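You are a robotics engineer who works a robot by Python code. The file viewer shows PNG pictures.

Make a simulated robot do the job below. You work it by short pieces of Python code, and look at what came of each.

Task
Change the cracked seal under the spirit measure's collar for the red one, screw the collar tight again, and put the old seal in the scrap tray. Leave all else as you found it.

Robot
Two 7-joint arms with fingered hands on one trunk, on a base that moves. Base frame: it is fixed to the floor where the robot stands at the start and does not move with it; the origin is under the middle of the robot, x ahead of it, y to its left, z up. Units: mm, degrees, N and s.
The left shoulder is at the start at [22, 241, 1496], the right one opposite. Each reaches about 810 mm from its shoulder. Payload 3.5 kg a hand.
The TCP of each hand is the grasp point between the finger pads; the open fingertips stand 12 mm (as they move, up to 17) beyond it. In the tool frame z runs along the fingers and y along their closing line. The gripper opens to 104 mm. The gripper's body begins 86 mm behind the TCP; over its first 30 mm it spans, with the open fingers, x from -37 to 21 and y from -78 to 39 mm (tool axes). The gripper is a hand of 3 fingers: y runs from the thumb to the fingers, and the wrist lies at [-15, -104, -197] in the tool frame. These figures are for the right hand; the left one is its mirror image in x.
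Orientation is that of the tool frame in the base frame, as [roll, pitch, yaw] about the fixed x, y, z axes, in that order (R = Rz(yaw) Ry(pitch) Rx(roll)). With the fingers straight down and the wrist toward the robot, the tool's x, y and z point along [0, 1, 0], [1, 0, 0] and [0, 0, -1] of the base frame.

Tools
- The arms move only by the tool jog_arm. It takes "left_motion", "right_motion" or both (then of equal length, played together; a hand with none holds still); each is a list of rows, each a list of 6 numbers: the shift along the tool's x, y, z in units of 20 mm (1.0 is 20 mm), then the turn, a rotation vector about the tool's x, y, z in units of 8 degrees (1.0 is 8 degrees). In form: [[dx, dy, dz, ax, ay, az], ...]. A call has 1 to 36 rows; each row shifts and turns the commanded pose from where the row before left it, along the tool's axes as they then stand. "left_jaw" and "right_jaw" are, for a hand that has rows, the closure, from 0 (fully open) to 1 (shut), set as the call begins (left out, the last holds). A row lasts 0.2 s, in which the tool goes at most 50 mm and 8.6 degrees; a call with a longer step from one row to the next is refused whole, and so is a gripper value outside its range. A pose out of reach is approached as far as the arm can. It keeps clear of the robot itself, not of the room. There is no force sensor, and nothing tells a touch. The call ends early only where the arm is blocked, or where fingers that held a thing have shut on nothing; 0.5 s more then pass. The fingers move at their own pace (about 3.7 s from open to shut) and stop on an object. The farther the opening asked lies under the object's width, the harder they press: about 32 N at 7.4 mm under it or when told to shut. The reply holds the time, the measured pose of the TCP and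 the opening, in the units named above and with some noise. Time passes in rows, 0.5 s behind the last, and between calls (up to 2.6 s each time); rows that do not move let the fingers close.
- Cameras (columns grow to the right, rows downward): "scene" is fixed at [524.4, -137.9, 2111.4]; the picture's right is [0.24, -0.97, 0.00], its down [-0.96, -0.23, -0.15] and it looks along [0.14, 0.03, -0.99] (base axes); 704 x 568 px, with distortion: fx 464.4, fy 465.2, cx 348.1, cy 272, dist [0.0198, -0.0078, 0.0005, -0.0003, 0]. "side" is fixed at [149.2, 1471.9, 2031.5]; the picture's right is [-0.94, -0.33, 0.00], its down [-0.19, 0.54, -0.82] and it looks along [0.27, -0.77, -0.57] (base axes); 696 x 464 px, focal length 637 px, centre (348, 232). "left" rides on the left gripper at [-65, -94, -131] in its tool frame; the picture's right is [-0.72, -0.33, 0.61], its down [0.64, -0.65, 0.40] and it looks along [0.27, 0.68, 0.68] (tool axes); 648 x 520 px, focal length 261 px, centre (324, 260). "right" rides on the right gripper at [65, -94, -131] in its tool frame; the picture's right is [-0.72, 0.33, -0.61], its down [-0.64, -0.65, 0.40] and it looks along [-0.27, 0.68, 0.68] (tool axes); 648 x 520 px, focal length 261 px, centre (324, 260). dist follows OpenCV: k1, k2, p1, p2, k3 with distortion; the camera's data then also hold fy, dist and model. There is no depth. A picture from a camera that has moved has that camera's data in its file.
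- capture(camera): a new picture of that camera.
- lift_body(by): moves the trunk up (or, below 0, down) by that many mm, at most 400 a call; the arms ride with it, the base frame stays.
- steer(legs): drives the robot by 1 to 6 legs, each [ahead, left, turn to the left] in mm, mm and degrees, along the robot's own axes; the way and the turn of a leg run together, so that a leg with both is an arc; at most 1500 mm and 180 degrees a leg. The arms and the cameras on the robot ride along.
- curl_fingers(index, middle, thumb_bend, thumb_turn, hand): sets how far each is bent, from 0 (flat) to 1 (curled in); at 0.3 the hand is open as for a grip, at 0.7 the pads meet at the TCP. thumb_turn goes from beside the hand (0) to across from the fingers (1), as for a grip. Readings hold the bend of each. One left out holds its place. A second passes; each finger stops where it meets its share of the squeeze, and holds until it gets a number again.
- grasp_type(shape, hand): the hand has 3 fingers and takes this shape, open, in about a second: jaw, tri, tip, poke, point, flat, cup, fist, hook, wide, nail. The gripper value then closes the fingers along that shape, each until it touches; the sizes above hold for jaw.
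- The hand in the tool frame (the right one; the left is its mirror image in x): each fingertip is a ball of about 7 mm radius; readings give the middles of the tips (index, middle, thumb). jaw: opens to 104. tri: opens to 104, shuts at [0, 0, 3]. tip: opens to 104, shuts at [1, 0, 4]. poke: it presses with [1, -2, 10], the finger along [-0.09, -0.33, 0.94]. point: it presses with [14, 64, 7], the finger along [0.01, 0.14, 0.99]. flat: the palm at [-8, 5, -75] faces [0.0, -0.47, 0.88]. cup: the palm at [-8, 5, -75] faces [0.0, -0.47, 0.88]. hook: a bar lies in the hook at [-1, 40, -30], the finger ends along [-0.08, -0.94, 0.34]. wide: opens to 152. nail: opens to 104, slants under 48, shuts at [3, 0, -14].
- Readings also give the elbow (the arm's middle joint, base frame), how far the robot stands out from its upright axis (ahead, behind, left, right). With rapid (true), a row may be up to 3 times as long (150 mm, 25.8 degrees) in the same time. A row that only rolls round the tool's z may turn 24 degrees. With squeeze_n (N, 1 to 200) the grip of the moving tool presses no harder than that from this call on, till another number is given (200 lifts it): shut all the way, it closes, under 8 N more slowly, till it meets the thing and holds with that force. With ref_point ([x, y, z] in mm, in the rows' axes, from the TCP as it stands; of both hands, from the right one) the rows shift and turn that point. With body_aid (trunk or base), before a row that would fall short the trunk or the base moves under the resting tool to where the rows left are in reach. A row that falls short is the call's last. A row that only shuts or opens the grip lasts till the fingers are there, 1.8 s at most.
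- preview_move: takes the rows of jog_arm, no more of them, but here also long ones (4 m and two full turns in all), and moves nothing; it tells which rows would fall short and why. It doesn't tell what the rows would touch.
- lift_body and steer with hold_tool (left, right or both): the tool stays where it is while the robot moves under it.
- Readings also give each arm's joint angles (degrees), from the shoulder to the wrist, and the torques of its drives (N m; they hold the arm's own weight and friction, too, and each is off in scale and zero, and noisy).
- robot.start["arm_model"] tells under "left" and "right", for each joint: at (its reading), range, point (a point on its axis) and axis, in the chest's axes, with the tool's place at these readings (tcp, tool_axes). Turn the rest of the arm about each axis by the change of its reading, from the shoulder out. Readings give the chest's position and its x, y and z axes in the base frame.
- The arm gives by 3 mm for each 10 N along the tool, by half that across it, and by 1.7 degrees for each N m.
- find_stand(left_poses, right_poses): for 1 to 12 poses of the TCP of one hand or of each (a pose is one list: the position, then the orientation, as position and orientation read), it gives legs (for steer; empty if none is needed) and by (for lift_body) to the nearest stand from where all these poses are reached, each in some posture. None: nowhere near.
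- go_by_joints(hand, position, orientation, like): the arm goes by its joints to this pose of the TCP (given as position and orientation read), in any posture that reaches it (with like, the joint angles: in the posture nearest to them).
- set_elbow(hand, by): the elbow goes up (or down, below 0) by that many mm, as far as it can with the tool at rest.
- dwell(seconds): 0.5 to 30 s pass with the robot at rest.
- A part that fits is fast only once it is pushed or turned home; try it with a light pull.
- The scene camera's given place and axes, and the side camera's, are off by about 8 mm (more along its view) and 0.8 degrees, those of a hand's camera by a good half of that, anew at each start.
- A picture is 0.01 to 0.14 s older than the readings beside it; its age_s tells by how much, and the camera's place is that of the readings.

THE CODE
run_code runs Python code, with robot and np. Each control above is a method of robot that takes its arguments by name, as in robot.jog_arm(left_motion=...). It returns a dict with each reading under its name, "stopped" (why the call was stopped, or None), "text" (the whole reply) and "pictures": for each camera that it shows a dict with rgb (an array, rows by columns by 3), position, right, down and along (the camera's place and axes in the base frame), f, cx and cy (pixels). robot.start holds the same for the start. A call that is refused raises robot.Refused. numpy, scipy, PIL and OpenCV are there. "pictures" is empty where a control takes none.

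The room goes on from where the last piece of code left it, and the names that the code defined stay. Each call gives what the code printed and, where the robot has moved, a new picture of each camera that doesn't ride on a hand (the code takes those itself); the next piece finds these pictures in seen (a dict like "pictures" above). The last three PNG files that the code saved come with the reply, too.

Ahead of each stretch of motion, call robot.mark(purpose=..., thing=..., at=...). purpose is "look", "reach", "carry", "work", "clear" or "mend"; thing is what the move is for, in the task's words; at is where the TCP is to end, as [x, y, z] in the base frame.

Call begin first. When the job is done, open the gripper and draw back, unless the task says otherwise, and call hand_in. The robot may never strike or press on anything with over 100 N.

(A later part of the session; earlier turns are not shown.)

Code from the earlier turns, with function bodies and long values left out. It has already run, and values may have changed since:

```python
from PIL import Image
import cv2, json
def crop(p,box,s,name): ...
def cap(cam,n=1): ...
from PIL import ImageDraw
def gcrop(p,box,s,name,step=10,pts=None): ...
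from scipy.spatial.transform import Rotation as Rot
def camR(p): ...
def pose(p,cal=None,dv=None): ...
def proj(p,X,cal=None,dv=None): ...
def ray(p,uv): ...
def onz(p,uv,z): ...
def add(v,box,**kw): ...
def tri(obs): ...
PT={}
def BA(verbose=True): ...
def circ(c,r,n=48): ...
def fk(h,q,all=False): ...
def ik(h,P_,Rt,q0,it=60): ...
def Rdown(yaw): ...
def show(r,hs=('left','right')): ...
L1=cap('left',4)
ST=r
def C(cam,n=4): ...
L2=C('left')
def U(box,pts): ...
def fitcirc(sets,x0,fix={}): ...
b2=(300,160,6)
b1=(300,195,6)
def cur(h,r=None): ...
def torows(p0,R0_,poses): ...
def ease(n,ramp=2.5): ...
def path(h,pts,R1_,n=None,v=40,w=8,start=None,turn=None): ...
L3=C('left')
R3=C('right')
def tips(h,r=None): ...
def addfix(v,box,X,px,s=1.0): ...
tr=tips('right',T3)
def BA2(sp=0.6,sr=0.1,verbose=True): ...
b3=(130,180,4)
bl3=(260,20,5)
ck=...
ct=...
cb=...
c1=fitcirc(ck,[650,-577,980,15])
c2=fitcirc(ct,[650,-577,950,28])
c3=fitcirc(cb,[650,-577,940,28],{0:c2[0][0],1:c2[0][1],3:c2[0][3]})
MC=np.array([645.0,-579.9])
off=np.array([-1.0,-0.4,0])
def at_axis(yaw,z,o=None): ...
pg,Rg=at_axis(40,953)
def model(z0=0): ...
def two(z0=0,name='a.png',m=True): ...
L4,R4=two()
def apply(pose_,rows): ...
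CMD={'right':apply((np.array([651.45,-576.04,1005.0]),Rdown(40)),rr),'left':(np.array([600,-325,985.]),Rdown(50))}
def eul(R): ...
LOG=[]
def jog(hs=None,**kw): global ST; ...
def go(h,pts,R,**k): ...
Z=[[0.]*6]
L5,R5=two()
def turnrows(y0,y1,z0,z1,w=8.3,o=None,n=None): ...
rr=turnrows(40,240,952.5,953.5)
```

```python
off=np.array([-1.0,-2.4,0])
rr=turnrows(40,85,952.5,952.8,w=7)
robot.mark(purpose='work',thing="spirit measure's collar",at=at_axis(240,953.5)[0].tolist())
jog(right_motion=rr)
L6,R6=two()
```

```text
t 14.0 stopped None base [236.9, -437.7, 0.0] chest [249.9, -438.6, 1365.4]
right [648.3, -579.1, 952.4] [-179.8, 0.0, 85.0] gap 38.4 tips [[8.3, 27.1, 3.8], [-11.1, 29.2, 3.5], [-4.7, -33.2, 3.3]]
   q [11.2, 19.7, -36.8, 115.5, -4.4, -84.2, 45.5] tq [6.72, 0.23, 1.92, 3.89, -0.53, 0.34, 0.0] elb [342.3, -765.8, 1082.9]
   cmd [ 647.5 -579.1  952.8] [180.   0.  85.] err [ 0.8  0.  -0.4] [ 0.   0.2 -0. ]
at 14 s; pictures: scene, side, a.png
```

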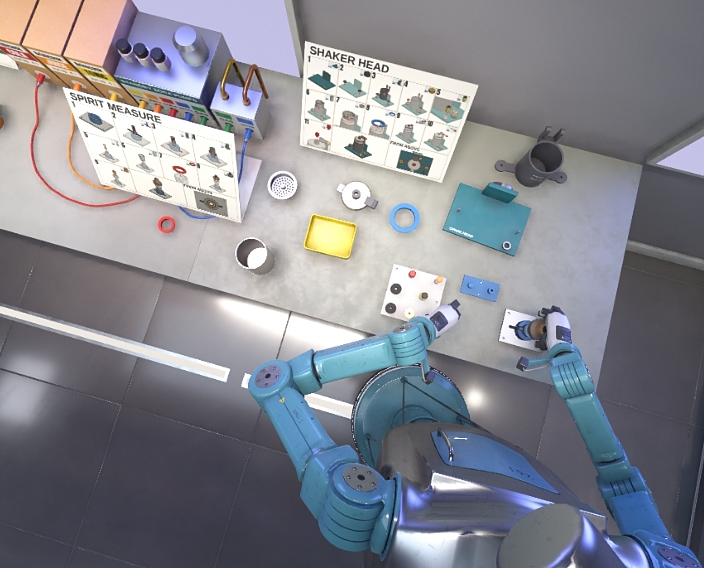

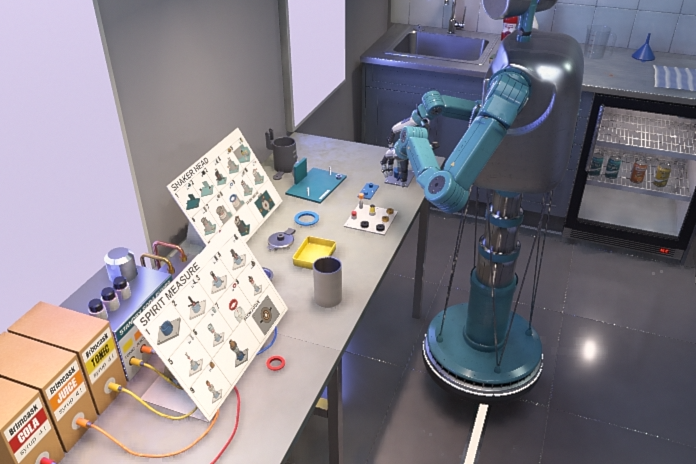

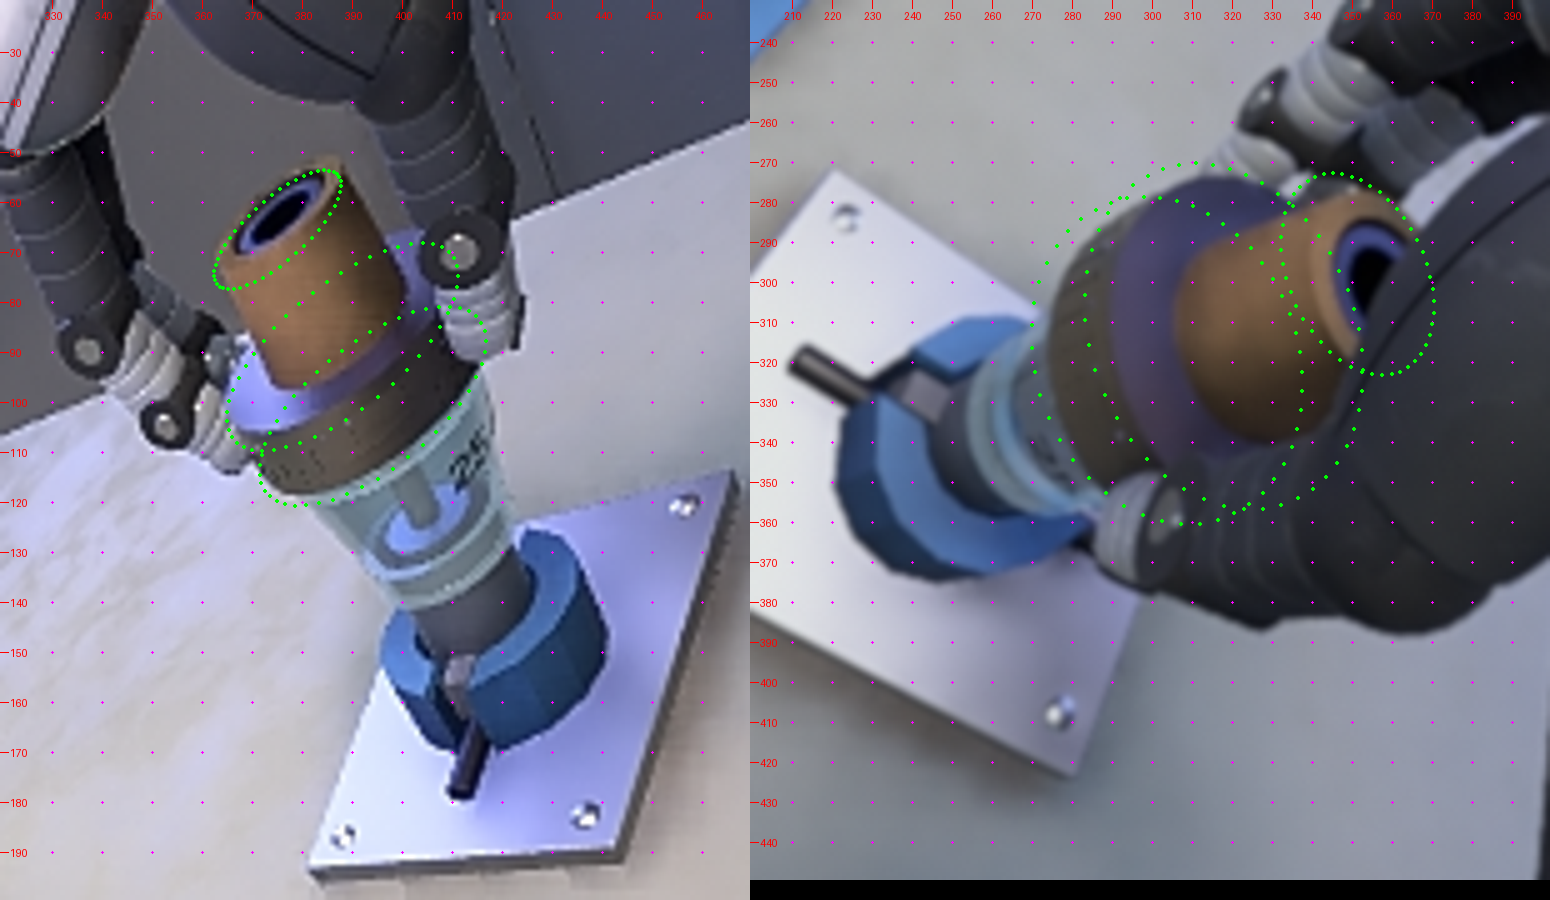

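```python
def row(ims,name):
    W=Image.new('RGB',(sum(i.width for i in ims),max(i.height for i in ims))); x=0
    for i in ims: W.paste(i,(x,0)); x+=i.width
    if name: W.save(name)
    return W
def upright(p,c,half=(50,70),s=6,gain=1.0,marks=None):
    R,t=pose(p); a=np.array(c)-t; d=np.linalg.norm(a); a/=d; rt=np.cross(a,[0,0,1]); rt/=np.linalg.norm(rt); dn=np.cross(a,rt)
    xs,ys=np.meshgrid(np.arange(-half[0],half[0],1/s),np.arange(-half[1],half[1],1/s))
    X=np.array(c)+xs[...,None]*rt+ys[...,None]*dn
    uv=proj(p,X.reshape(-1,3)).reshape(*xs.shape,2).astype(np.float32)
    im=cv2.remap(p['rgb'],uv[...,0],uv[...,1],cv2.INTER_CUBIC)
    im=Image.fromarray((255*(im/255.)**(1/gain)).astype(np.uint8))
    if marks is not None:
        dr=ImageDraw.Draw(im)
        for m in marks:
            v=m-t; v=v*d/(v@a); X,Y=(v@rt+half[0])*s,(v@dn+half[1])*s; dr.ellipse([X-1,Y-1,X+1,Y+1],fill=(0,255,0))
    return im
row([upright(p,[*MC,920],(45,80),5.5,1.3,model()) for p in(L3,L5,L6)],'a.png')
row([gcrop(p,(240,240,390,400),5,None) for p in(R5,R6)],'b.png')
print(ST['right_bend'],LOG[-2][0]['right_bend'])
```

```text
[0.55, 0.53, 0.58, 1.0] [0.54, 0.54, 0.5, 1.0]
at 14 s; pictures: a.png, b.png
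```

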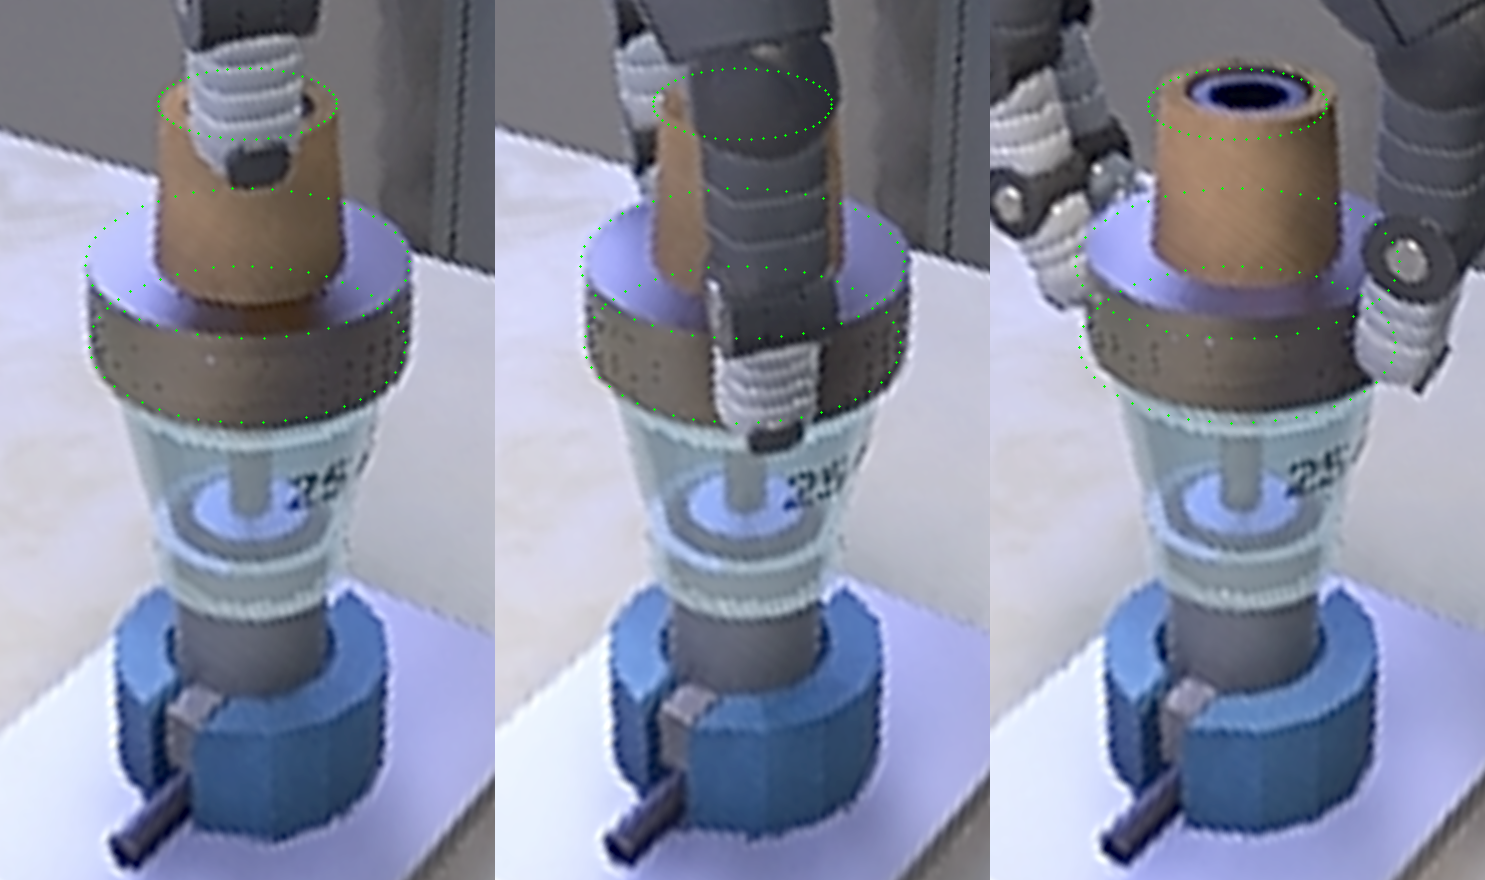

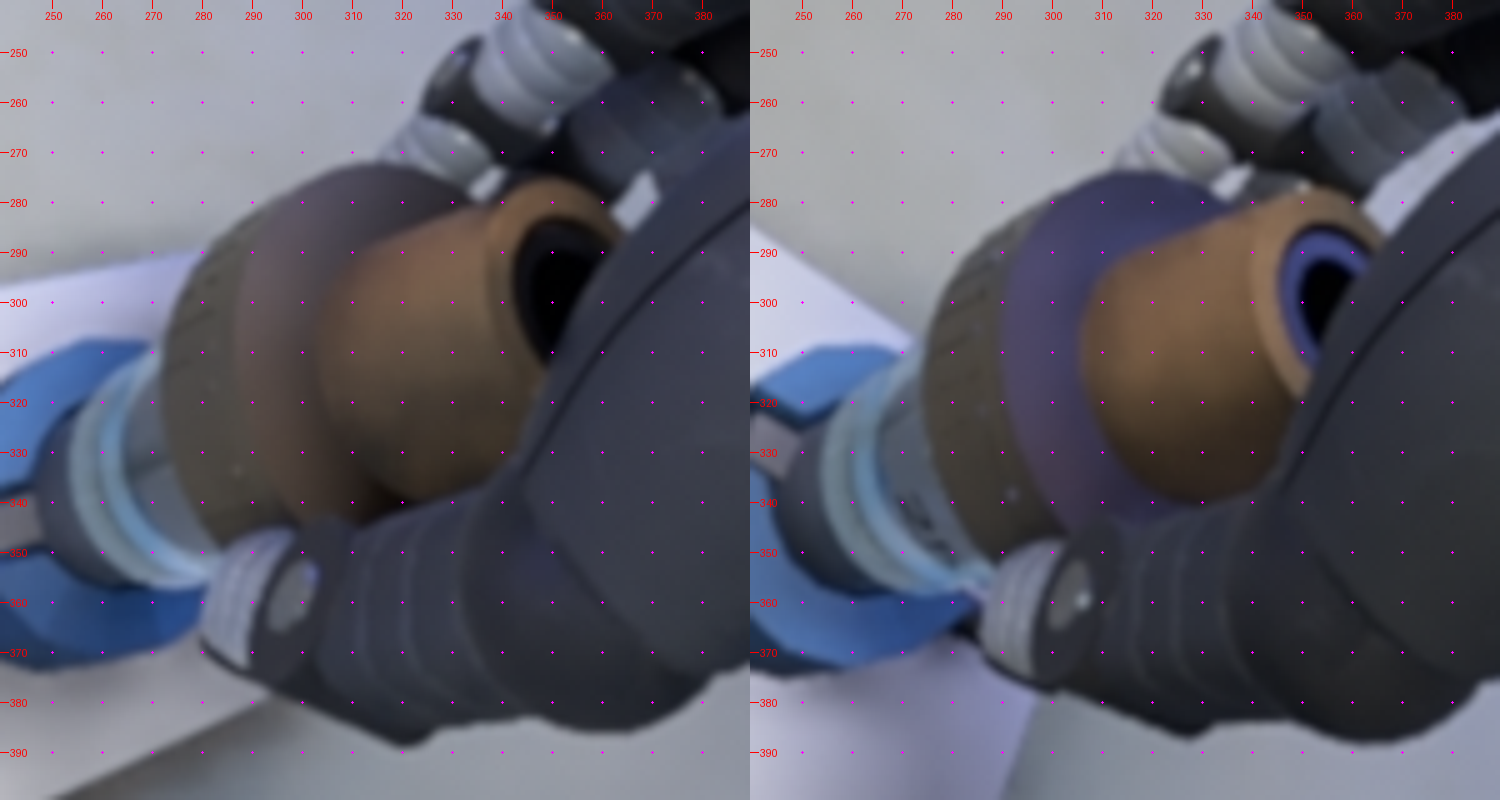

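```python
CT={'left':np.array([-65.5,-94,-131.2]),'right':np.array([65.5,-94,-131.2])}
bb=(240,240,5)
def intool(h,X,r=None):
    p,R=cur(h,r); return R.T@(np.array(X[:3])-p)
sh=lambda P_,dx: [(x-dx,y) for x,y in P_]
for nm,pts,r_,z in (('top',[(1125,170),(1180,181),(1002,340),(1020,440),(1060,510),(1030,225)],27.8,958),('bot',[(922,380),(945,480),(990,550),(945,290)],27.8,942),('cork',[(1305,186),(1252,270),(1275,350),(1295,390),(1350,205)],14.7,987)):
    for dz in (-1,0,1):
        c=fitcirc([(R6,U(bb,sh(pts,750)))],[*MC,z,r_],{3:r_,2:z+dz}); print(nm,c,intool('right',c[0]))
for nm,pts,r_,z in (('top',[(375,162),(440,178),(235,320),(255,430),(295,505),(268,207)],27.8,957),('bot',[(161,370),(185,490),(220,545),(185,275)],27.8,941),('cork',[(545,176),(487,260),(510,345),(590,195)],14.7,985.8)):
    c=fitcirc([(R5,U(bb,pts))],[*MC,z,r_],{3:r_,2:z}); print('R5',nm,c,intool('right',c[0],LOG[-2][0]))
```

```text
top (array([ 645.6, -584.5,  957. ,   27.8]), 0.31) [-5.6 -2.2 -4.6]
top (array([ 644.9, -584.2,  958. ,   27.8]), 0.36) [-5.4 -2.9 -5.6]
top (array([ 644.2, -583.9,  959. ,   27.8]), 0.42) [-5.1 -3.6 -6.6]
bot (array([ 645.3, -583.2,  941. ,   27.8]), 0.22) [-4.4 -2.6 11.4]
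bot (array([ 644.8, -582.9,  942. ,   27.8]), 0.23) [-4.1 -3.1 10.4]
bot (array([ 644.4, -582.5,  943. ,   27.8]), 0.25) [-3.7 -3.6  9.4]
cork (array([ 645.5, -585.5,  986. ,   14.7]), 0.53) [ -6.6  -2.4 -33.6]
cork (array([ 644.6, -584.9,  987. ,   14.7]), 0.57) [ -6.1  -3.3 -34.6]
cork (array([ 643.7, -584.3,  988. ,   14.7]), 0.6) [ -5.6  -4.3 -35.6]
R5 top (array([ 643.9, -578.4,  957. ,   27.8]), 0.41) [-0.7 -1.7 -4.2]
R5 bot (array([ 643.9, -577.3,  941. ,   27.8]), 0.07) [ 0.  -2.5 11.8]
R5 cork (array([ 643.1, -578.8,  985.8,   14.7]), 0.49) [ -1.6  -2.1 -33. ]
at 14 s; pictures: none, as the robot has not moved
```

```python
def turnrows(y0,y1,z0,z1,w=8.3,n=None,blend=3):
    if n is None:
        n=1
        while np.diff(np.r_[0,ease(n)]).max()*abs(y1-y0)>w: n+=1
    d=CMD['right'][0]-at_axis(y0,z0)[0]; ps=[]
    for i,u in enumerate(ease(n)):
        p,R=at_axis(y0+(y1-y0)*u,z0+(z1-z0)*u); ps.append((p+d*max(0,1-(i+1)/min(blend,n)),R))
    return torows(*CMD['right'],ps)
off=np.array([-4.6,-2.6,0])
rr=turnrows(85,240,952.8,953.0)
jog(right_motion=rr)
def look(name='a.png',z0=0,c=None):
    L=C('left');R=C('right')
    row([upright(L,[*MC,925],(60,80),5.5,1.3,model(z0)),upright(R,[*MC,935],(70,80),5.5,1.3,model(z0))],name); return L,R
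L7,R7=look()
```

```text
t 18.6 stopped None base [236.9, -437.6, 0.0] chest [250.0, -438.5, 1365.3]
right [640.7, -583.3, 954.4] [179.7, 0.1, -119.9] gap 39.0 tips [[8.3, 27.1, 3.8], [-11.0, 28.2, 4.1], [1.1, -34.9, 3.1]]
   q [53.4, 22.1, -62.5, 65.9, 88.0, -99.2, -112.2] tq [12.0, 1.44, 2.83, 1.9, -0.26, -0.43, 0.11] elb [503.9, -770.3, 1192.9]
   cmd [ 640.4 -582.6  953. ] [-180.    0. -120.] err [ 0.3 -0.7  1.4] [0.2 0.2 0.1]
at 19 s; pictures: scene, side, a.png
```

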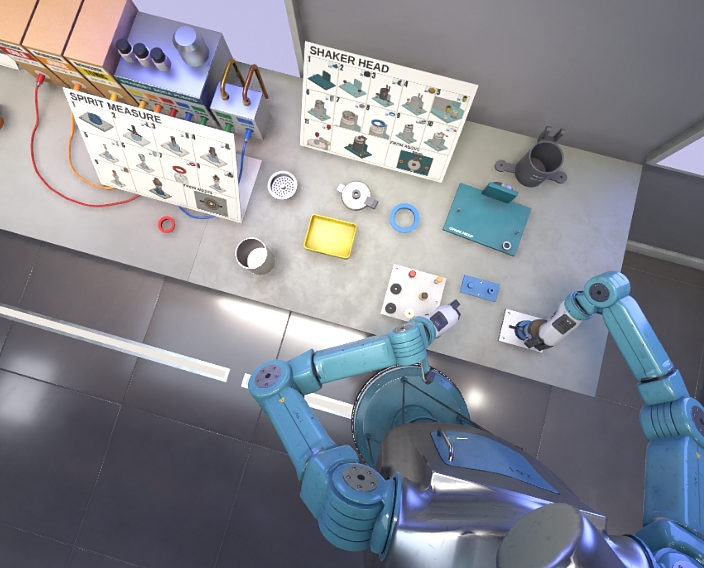

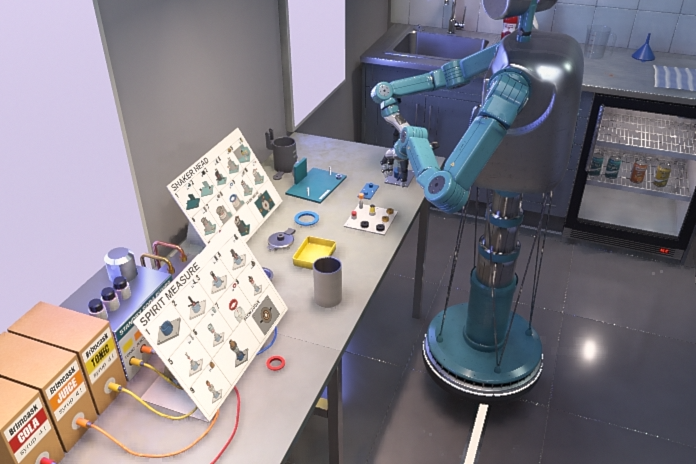

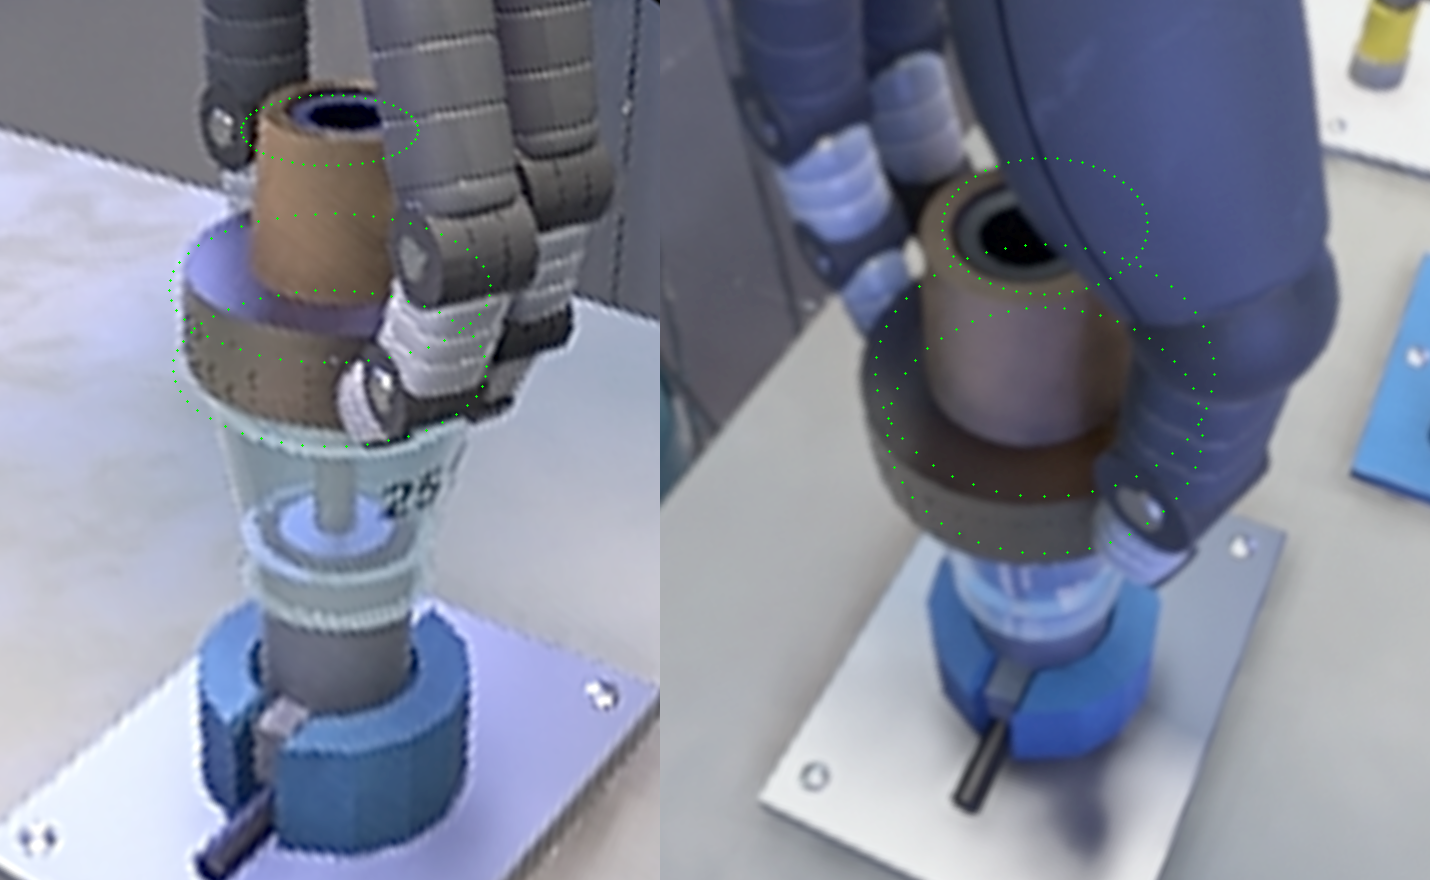

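```python
off=np.array([-1.2,-2.0,0])
def rewind(y0,y1,z,hold=3,w=16):
    p0,R0_=CMD['right']; pa,Ra=at_axis(y0,z)
    first=[(p0,R0_)]+[(p0+(pa-p0)*(i+1)/(hold-1),Ra) for i in range(hold-1)]
    n=1
    while np.diff(np.r_[0,ease(n)]).max()*abs(y1-y0)>w: n+=1
    return torows(p0,R0_,first+[at_axis(y0+(y1-y0)*u,z) for u in ease(n)])
rr=rewind(240,40,953.5)
robot.mark(purpose='reach',thing="spirit measure's collar",at=at_axis(40,953.5)[0].tolist())
jog(right_motion=rr,right_jaw=0.3,rapid=True)
L8,R8=look()
```

```text
t 23.6 stopped None base [236.9, -437.6, 0.0] chest [250.2, -438.5, 1365.5]
right [646.9, -580.6, 953.2] [179.9, -0.1, 39.8] gap 74.2 tips [[6.7, 42.8, 3.6], [-11.5, 44.4, 3.9], [0.3, -45.0, 2.6]]
   q [13.9, 2.4, -36.0, 103.6, -29.3, -106.4, 75.8] tq [7.78, -2.75, 0.61, 4.24, -0.67, 0.19, 0.07] elb [357.1, -673.4, 1072.3]
   cmd [ 647.2 -580.7  953.5] [180.   0.  40.] err [-0.3  0.1 -0.3] [-0.  -0.1 -0.2]
at 24 s; pictures: scene, side, a.png
```

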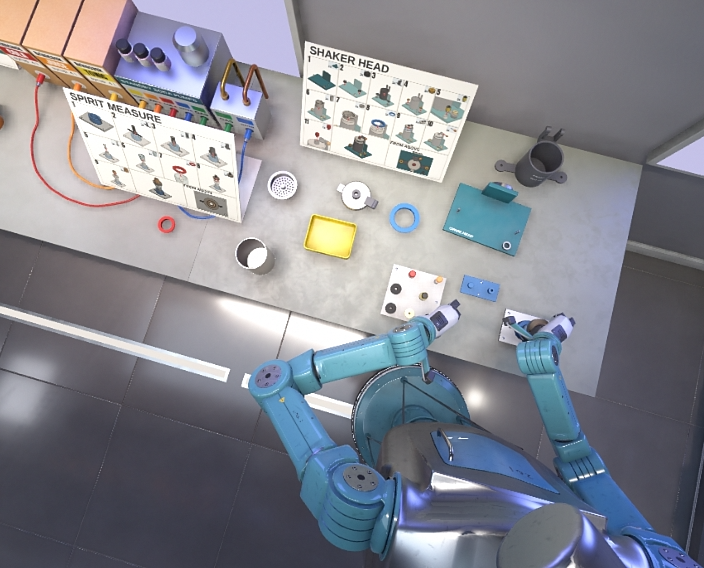

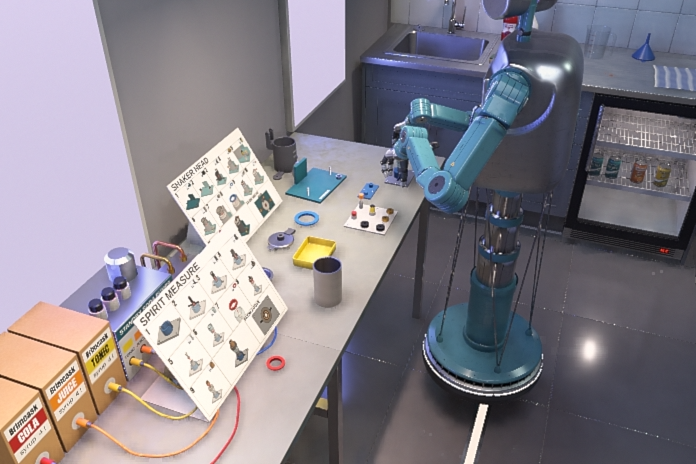

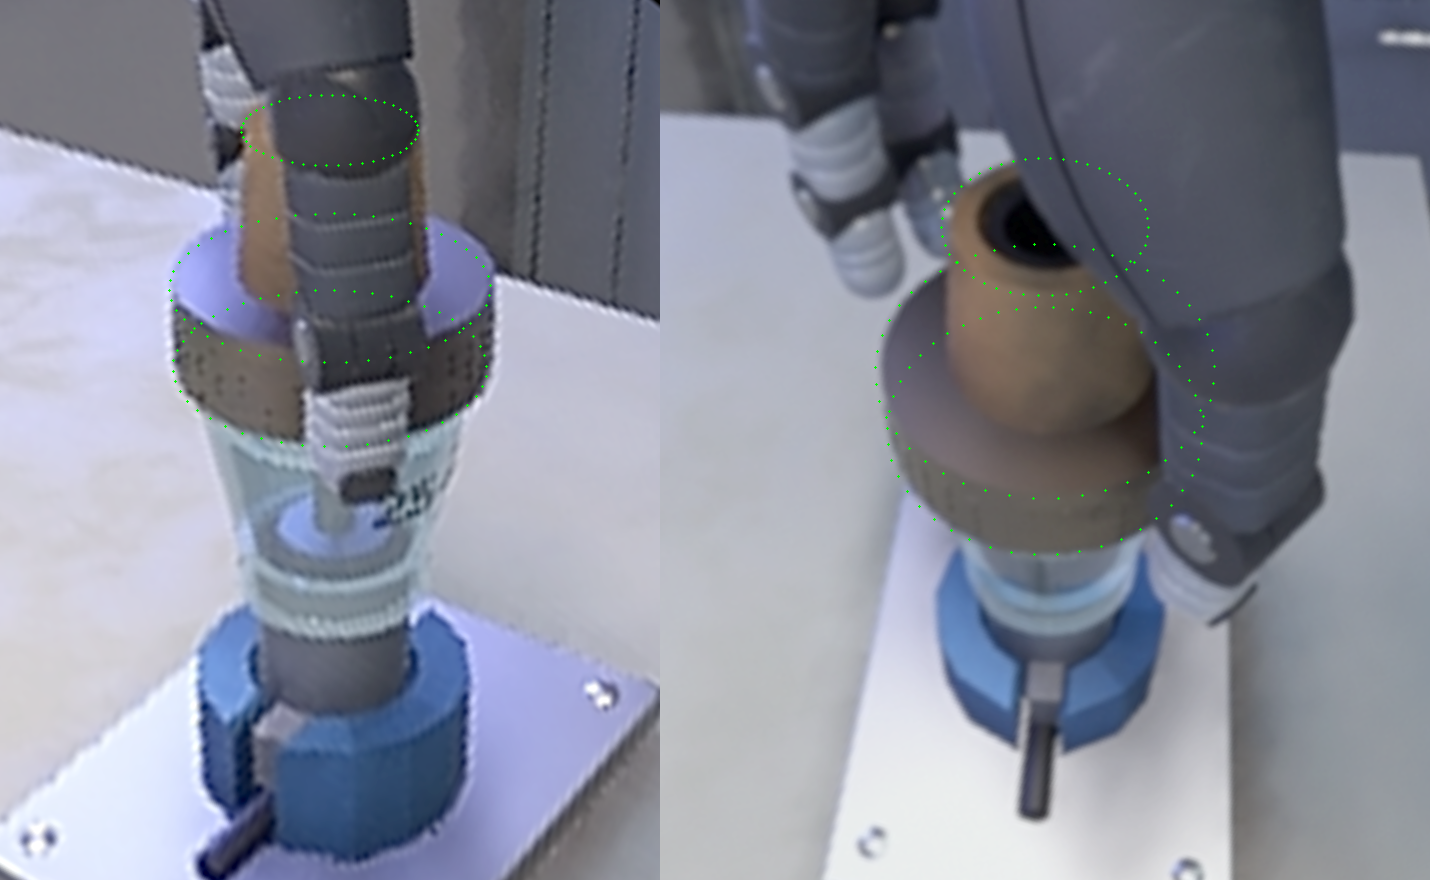

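```python
from scipy.ndimage import map_coordinates, gaussian_filter1d
def samp(p,X):
    uv=proj(p,X.reshape(-1,3)); im=p['rgb'].astype(float)
    return np.stack([map_coordinates(im[...,c],[uv[:,1],uv[:,0]],order=3,mode='nearest') for c in range(3)],-1).reshape(*X.shape[:-1],3)
def edgez(p,r_,z,angs,rng=5):
    zs=np.arange(z-rng,z+rng,0.05); a=np.radians(angs)
    X=np.stack(np.broadcast_arrays(MC[0]+r_*np.cos(a)[:,None],MC[1]+r_*np.sin(a)[:,None],zs[None,:]),-1)
    v=samp(p,X).mean(0); g=np.linalg.norm(gaussian_filter1d(v,8,axis=0,order=1),axis=1); return round(float(zs[g.argmax()]),2)
def flow(a,b,X,w=15):
    g1=cv2.cvtColor(a['rgb'],cv2.COLOR_RGB2GRAY);g2=cv2.cvtColor(b['rgb'],cv2.COLOR_RGB2GRAY)
    q=np.array(X,np.float32); q2,_,_=cv2.calcOpticalFlowPyrLK(g1,g2,q,None,winSize=(w,w),maxLevel=1); return np.round((q2-q).astype(float),2).tolist()
def rise(p): return edgez(p,27.8,942,np.arange(65,100,2)),edgez(p,27.8,942,np.arange(160,180,2)),edgez(p,27.8,958,np.arange(65,100,2)),flow(L4,p,[(388,187),(411,177),(404,141)])
for n,p in(('L3',L3),('L4',L4),('L6',L6),('L7',L7),('L8',L8)): print(n,rise(p))
```

```text
L3 (939.4, 939.25, 957.5, [[0.05, 0.18], [-0.02, 0.16], [0.08, 0.07]])
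L4 (940.5, 939.9, 958.4, [[0.0, 0.0], [0.0, 0.0], [0.0, 0.0]])
L6 (943.8, 941.65, 961.75, [[-0.09, 0.07], [-0.06, -0.32], [0.07, -1.25]])
L7 (945.3, 940.65, 962.25, [[-0.1, 0.04], [0.0, -0.42], [0.36, -1.56]])
L8 (941.65, 941.2, 959.7, [[0.05, -0.02], [0.2, -0.26], [0.04, -0.13]])
at 24 s; pictures: none, as the robot has not moved
```

```python
robot.mark(purpose='work',thing="spirit measure's collar",at=at_axis(240,958)[0].tolist())
jog(right_motion=Z,right_jaw=1.0,squeeze_n=16)
L9=C('left');R9=C('right'); S9=ST
if 40<ST['right_finger_gap']<58:
    n=27; e=ease(n)
    ps=[at_axis(40+200*u,953.5+1.3*u+3.0*max(0,(i-21)/5)) for i,u in enumerate(e)]
    jog(right_motion=torows(*CMD['right'],ps))
L10,R10=look(z0=5); print(rise(L10))
```

```text
t 25.6 stopped None base [236.9, -437.6, 0.0] chest [250.1, -438.8, 1365.5]
right [646.8, -580.6, 952.9] [-180.0, -0.1, 39.9] gap 47.3 tips [[5.2, 29.3, 4.6], [-11.0, 30.7, 3.4], [0.4, -33.6, 3.3]]
   q [13.9, 2.4, -36.1, 103.5, -29.2, -106.3, 75.6] tq [7.65, -2.99, 0.91, 4.55, -0.69, 0.38, 0.09] elb [357.1, -673.4, 1072.3]
   cmd [ 647.2 -580.7  953.5] [180.   0.  40.] err [-0.4  0.1 -0.6] [ 0.1 -0.1 -0.1]
t 31.6 stopped None base [236.9, -437.6, 0.0] chest [250.1, -438.9, 1365.6]
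right [642.6, -580.5, 957.6] [179.6, 0.1, -120.2] gap 46.8 tips [[5.2, 29.3, 4.6], [-11.0, 30.7, 3.4], [0.4, -33.6, 3.3]]
   q [54.2, 22.0, -63.1, 65.9, 88.8, -99.0, -111.5] tq [13.98, 1.35, 4.8, 2.71, 0.3, -0.03, 0.08] elb [506.3, -768.3, 1198.3]
   cmd [ 642.7 -579.9  957.8] [ 180.    0. -120.] err [-0.1 -0.6 -0.2] [ 0.3  0.3 -0.2]
(946.4, 945.35, 962.35, [[-0.01, 0.1], [-0.63, -1.45], [-0.95, -2.79]])
at 32 s; pictures: scene, side, a.png
```

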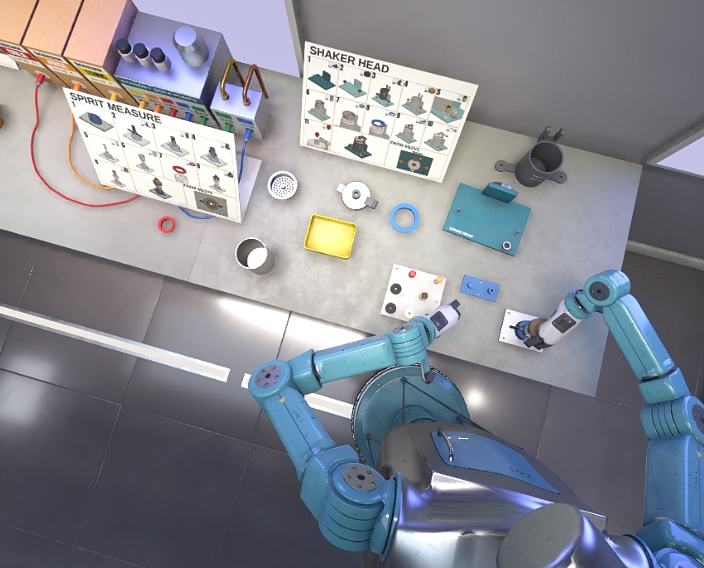

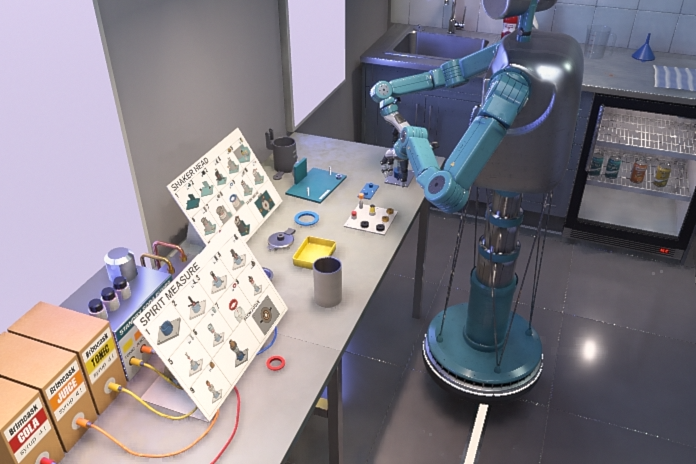

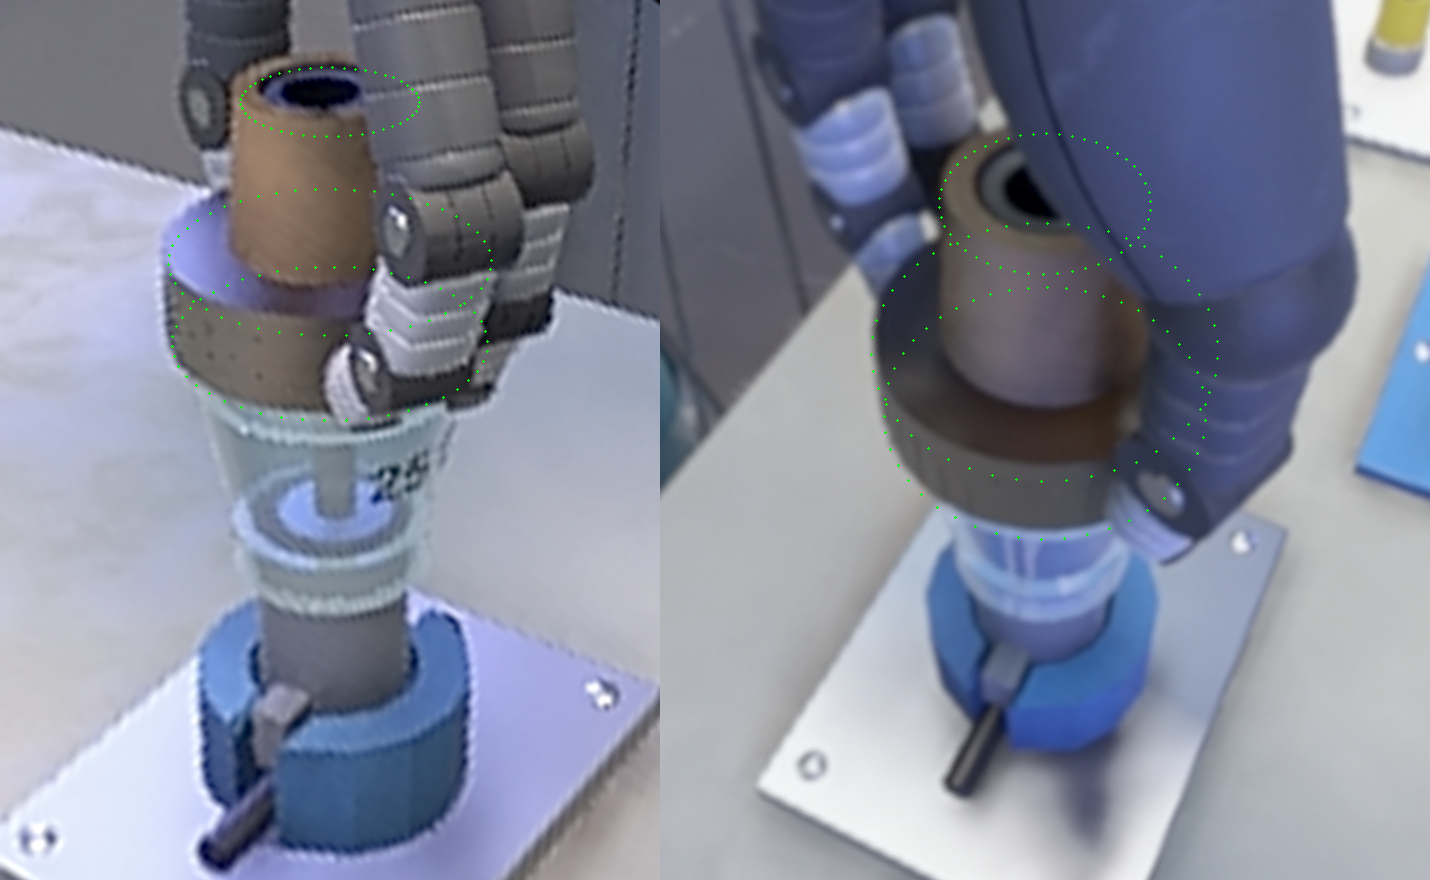

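```python
robot.mark(purpose='work',thing="spirit measure's collar",at=at_axis(240,954.8)[0].tolist())
jog(right_motion=torows(*CMD['right'],[at_axis(240,954.8)]))
robot.mark(purpose='reach',thing="spirit measure's collar",at=at_axis(40,954.8)[0].tolist())
jog(right_motion=rewind(240,40,954.8),right_jaw=0.3,rapid=True)
L11,R11=look(z0=2.5); print(rise(L11))
```

```text
t 32.2 stopped None base [236.9, -437.6, 0.0] chest [250.0, -438.8, 1365.6]
right [641.7, -581.0, 955.2] [179.7, 0.1, -120.3] gap 46.8 tips [[5.2, 29.3, 4.6], [-11.0, 30.7, 3.4], [0.4, -33.6, 3.3]]
   q [54.0, 21.8, -63.2, 65.3, 88.6, -98.7, -111.9] tq [13.61, 1.5, 4.19, 2.62, 0.12, -0.06, 0.07] elb [507.5, -767.4, 1197.5]
   cmd [ 642.7 -579.9  954.8] [-180.    0. -120.] err [-1.  -1.1  0.4] [ 0.2  0.2 -0.3]
t 37.0 stopped None base [236.9, -437.7, 0.0] chest [250.1, -438.6, 1365.3]
right [648.0, -582.0, 956.4] [-179.6, 0.0, 39.6] gap 74.1 tips [[5.4, 44.3, 4.2], [-11.0, 43.2, 3.9], [0.0, -44.3, 2.6]]
   q [15.9, 4.5, -38.2, 104.0, -26.0, -108.5, 78.0] tq [7.82, -1.69, 0.81, 4.26, -0.69, 0.22, 0.02] elb [363.4, -685.1, 1074.7]
   cmd [ 647.2 -580.7  954.8] [180.   0.  40.] err [ 0.8 -1.3  1.6] [ 0.3  0.3 -0.4]
(942.95, 942.25, 961.1, [[-0.06, 0.21], [0.54, -0.16], [0.36, -0.31]])
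at 37 s; pictures: scene, side, a.png
```

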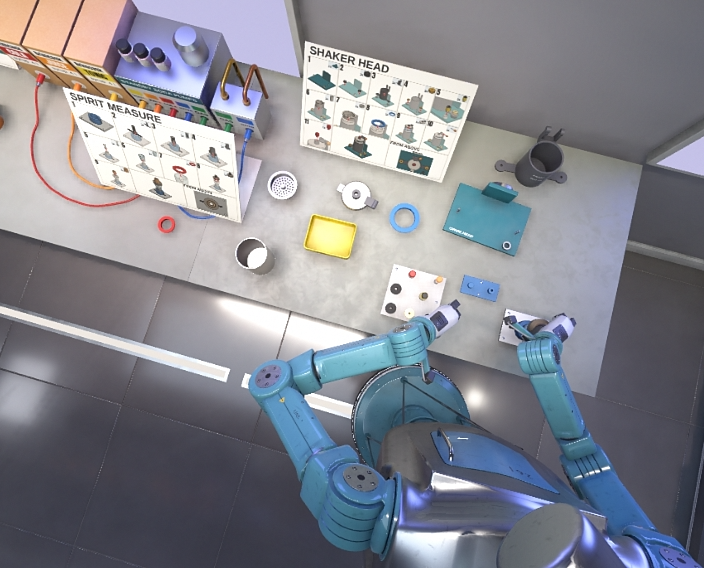

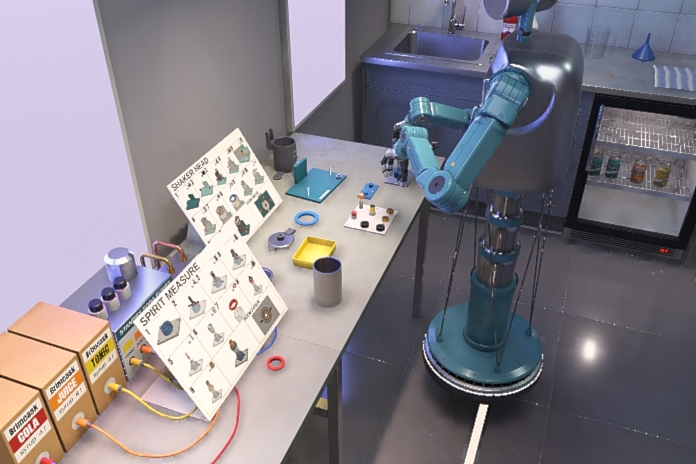

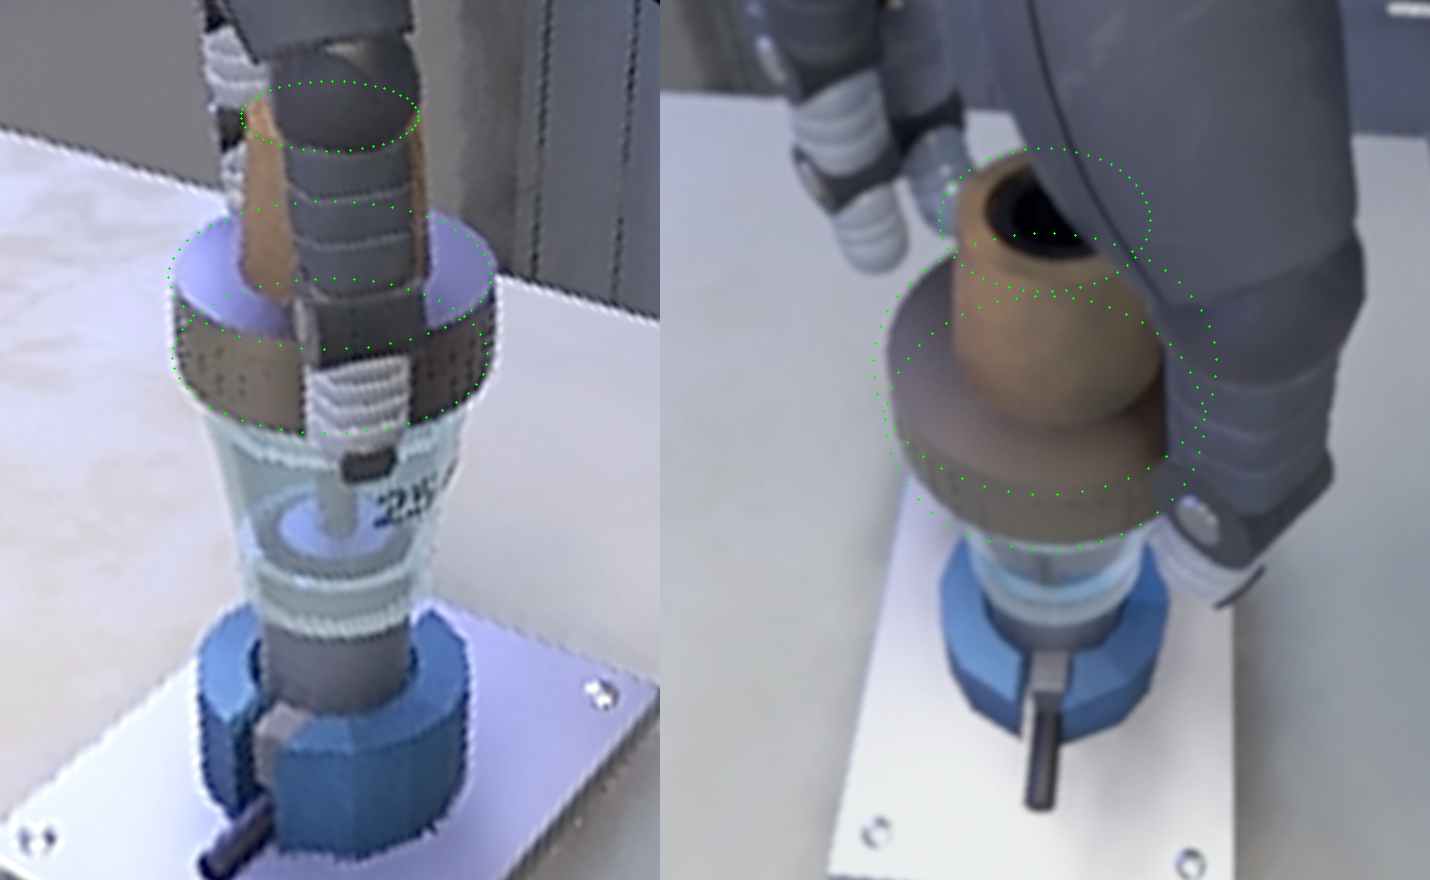

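```python
robot.mark(purpose='work',thing="spirit measure's collar",at=at_axis(240,959)[0].tolist())
jog(right_motion=Z,right_jaw=1.0,squeeze_n=16)
L12=C('left');R12=C('right'); S12=ST
if 40<ST['right_finger_gap']<58:
    n=27; e=ease(n)
    ps=[at_axis(40+200*u,954.8+1.4*u+3.0*max(0,(i-21)/5)) for i,u in enumerate(e)]
    jog(right_motion=torows(*CMD['right'],ps))
L13,R13=look(z0=7); print(rise(L13))
```

```text
t 39.0 stopped None base [236.9, -437.6, 0.0] chest [250.2, -438.7, 1365.3]
right [648.0, -581.9, 955.7] [-179.7, 0.2, 39.8] gap 47.2 tips [[6.0, 27.0, 2.9], [-10.7, 28.0, 2.8], [-0.6, -36.8, 2.9]]
   q [15.9, 4.6, -38.3, 104.0, -26.0, -108.4, 77.9] tq [7.92, -2.57, 1.28, 4.6, -0.7, 0.25, 0.04] elb [363.8, -686.9, 1076.3]
   cmd [ 647.2 -580.7  954.8] [180.   0.  40.] err [ 0.8 -1.2  0.9] [ 0.1  0.3 -0.2]
t 44.8 stopped None base [236.9, -437.7, 0.0] chest [251.1, -439.0, 1366.3]
right [642.9, -579.5, 961.0] [179.7, 0.1, -120.3] gap 44.9 tips [[6.0, 27.0, 2.9], [-11.1, 27.2, 4.2], [-0.6, -36.8, 2.9]]
   q [55.8, 22.6, -66.1, 66.0, 91.3, -97.6, -111.3] tq [15.03, 0.67, 4.61, 2.21, 0.15, -0.19, 0.06] elb [507.0, -769.7, 1203.7]
   cmd [ 642.7 -579.9  959.2] [-180.    0. -120.] err [0.2 0.4 1.8] [ 0.2  0.2 -0.3]
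(940.95, 945.45, 962.4, [[-0.1, 0.2], [-0.31, -1.17], [0.19, -2.55]])
at 45 s; pictures: scene, side, a.png
```

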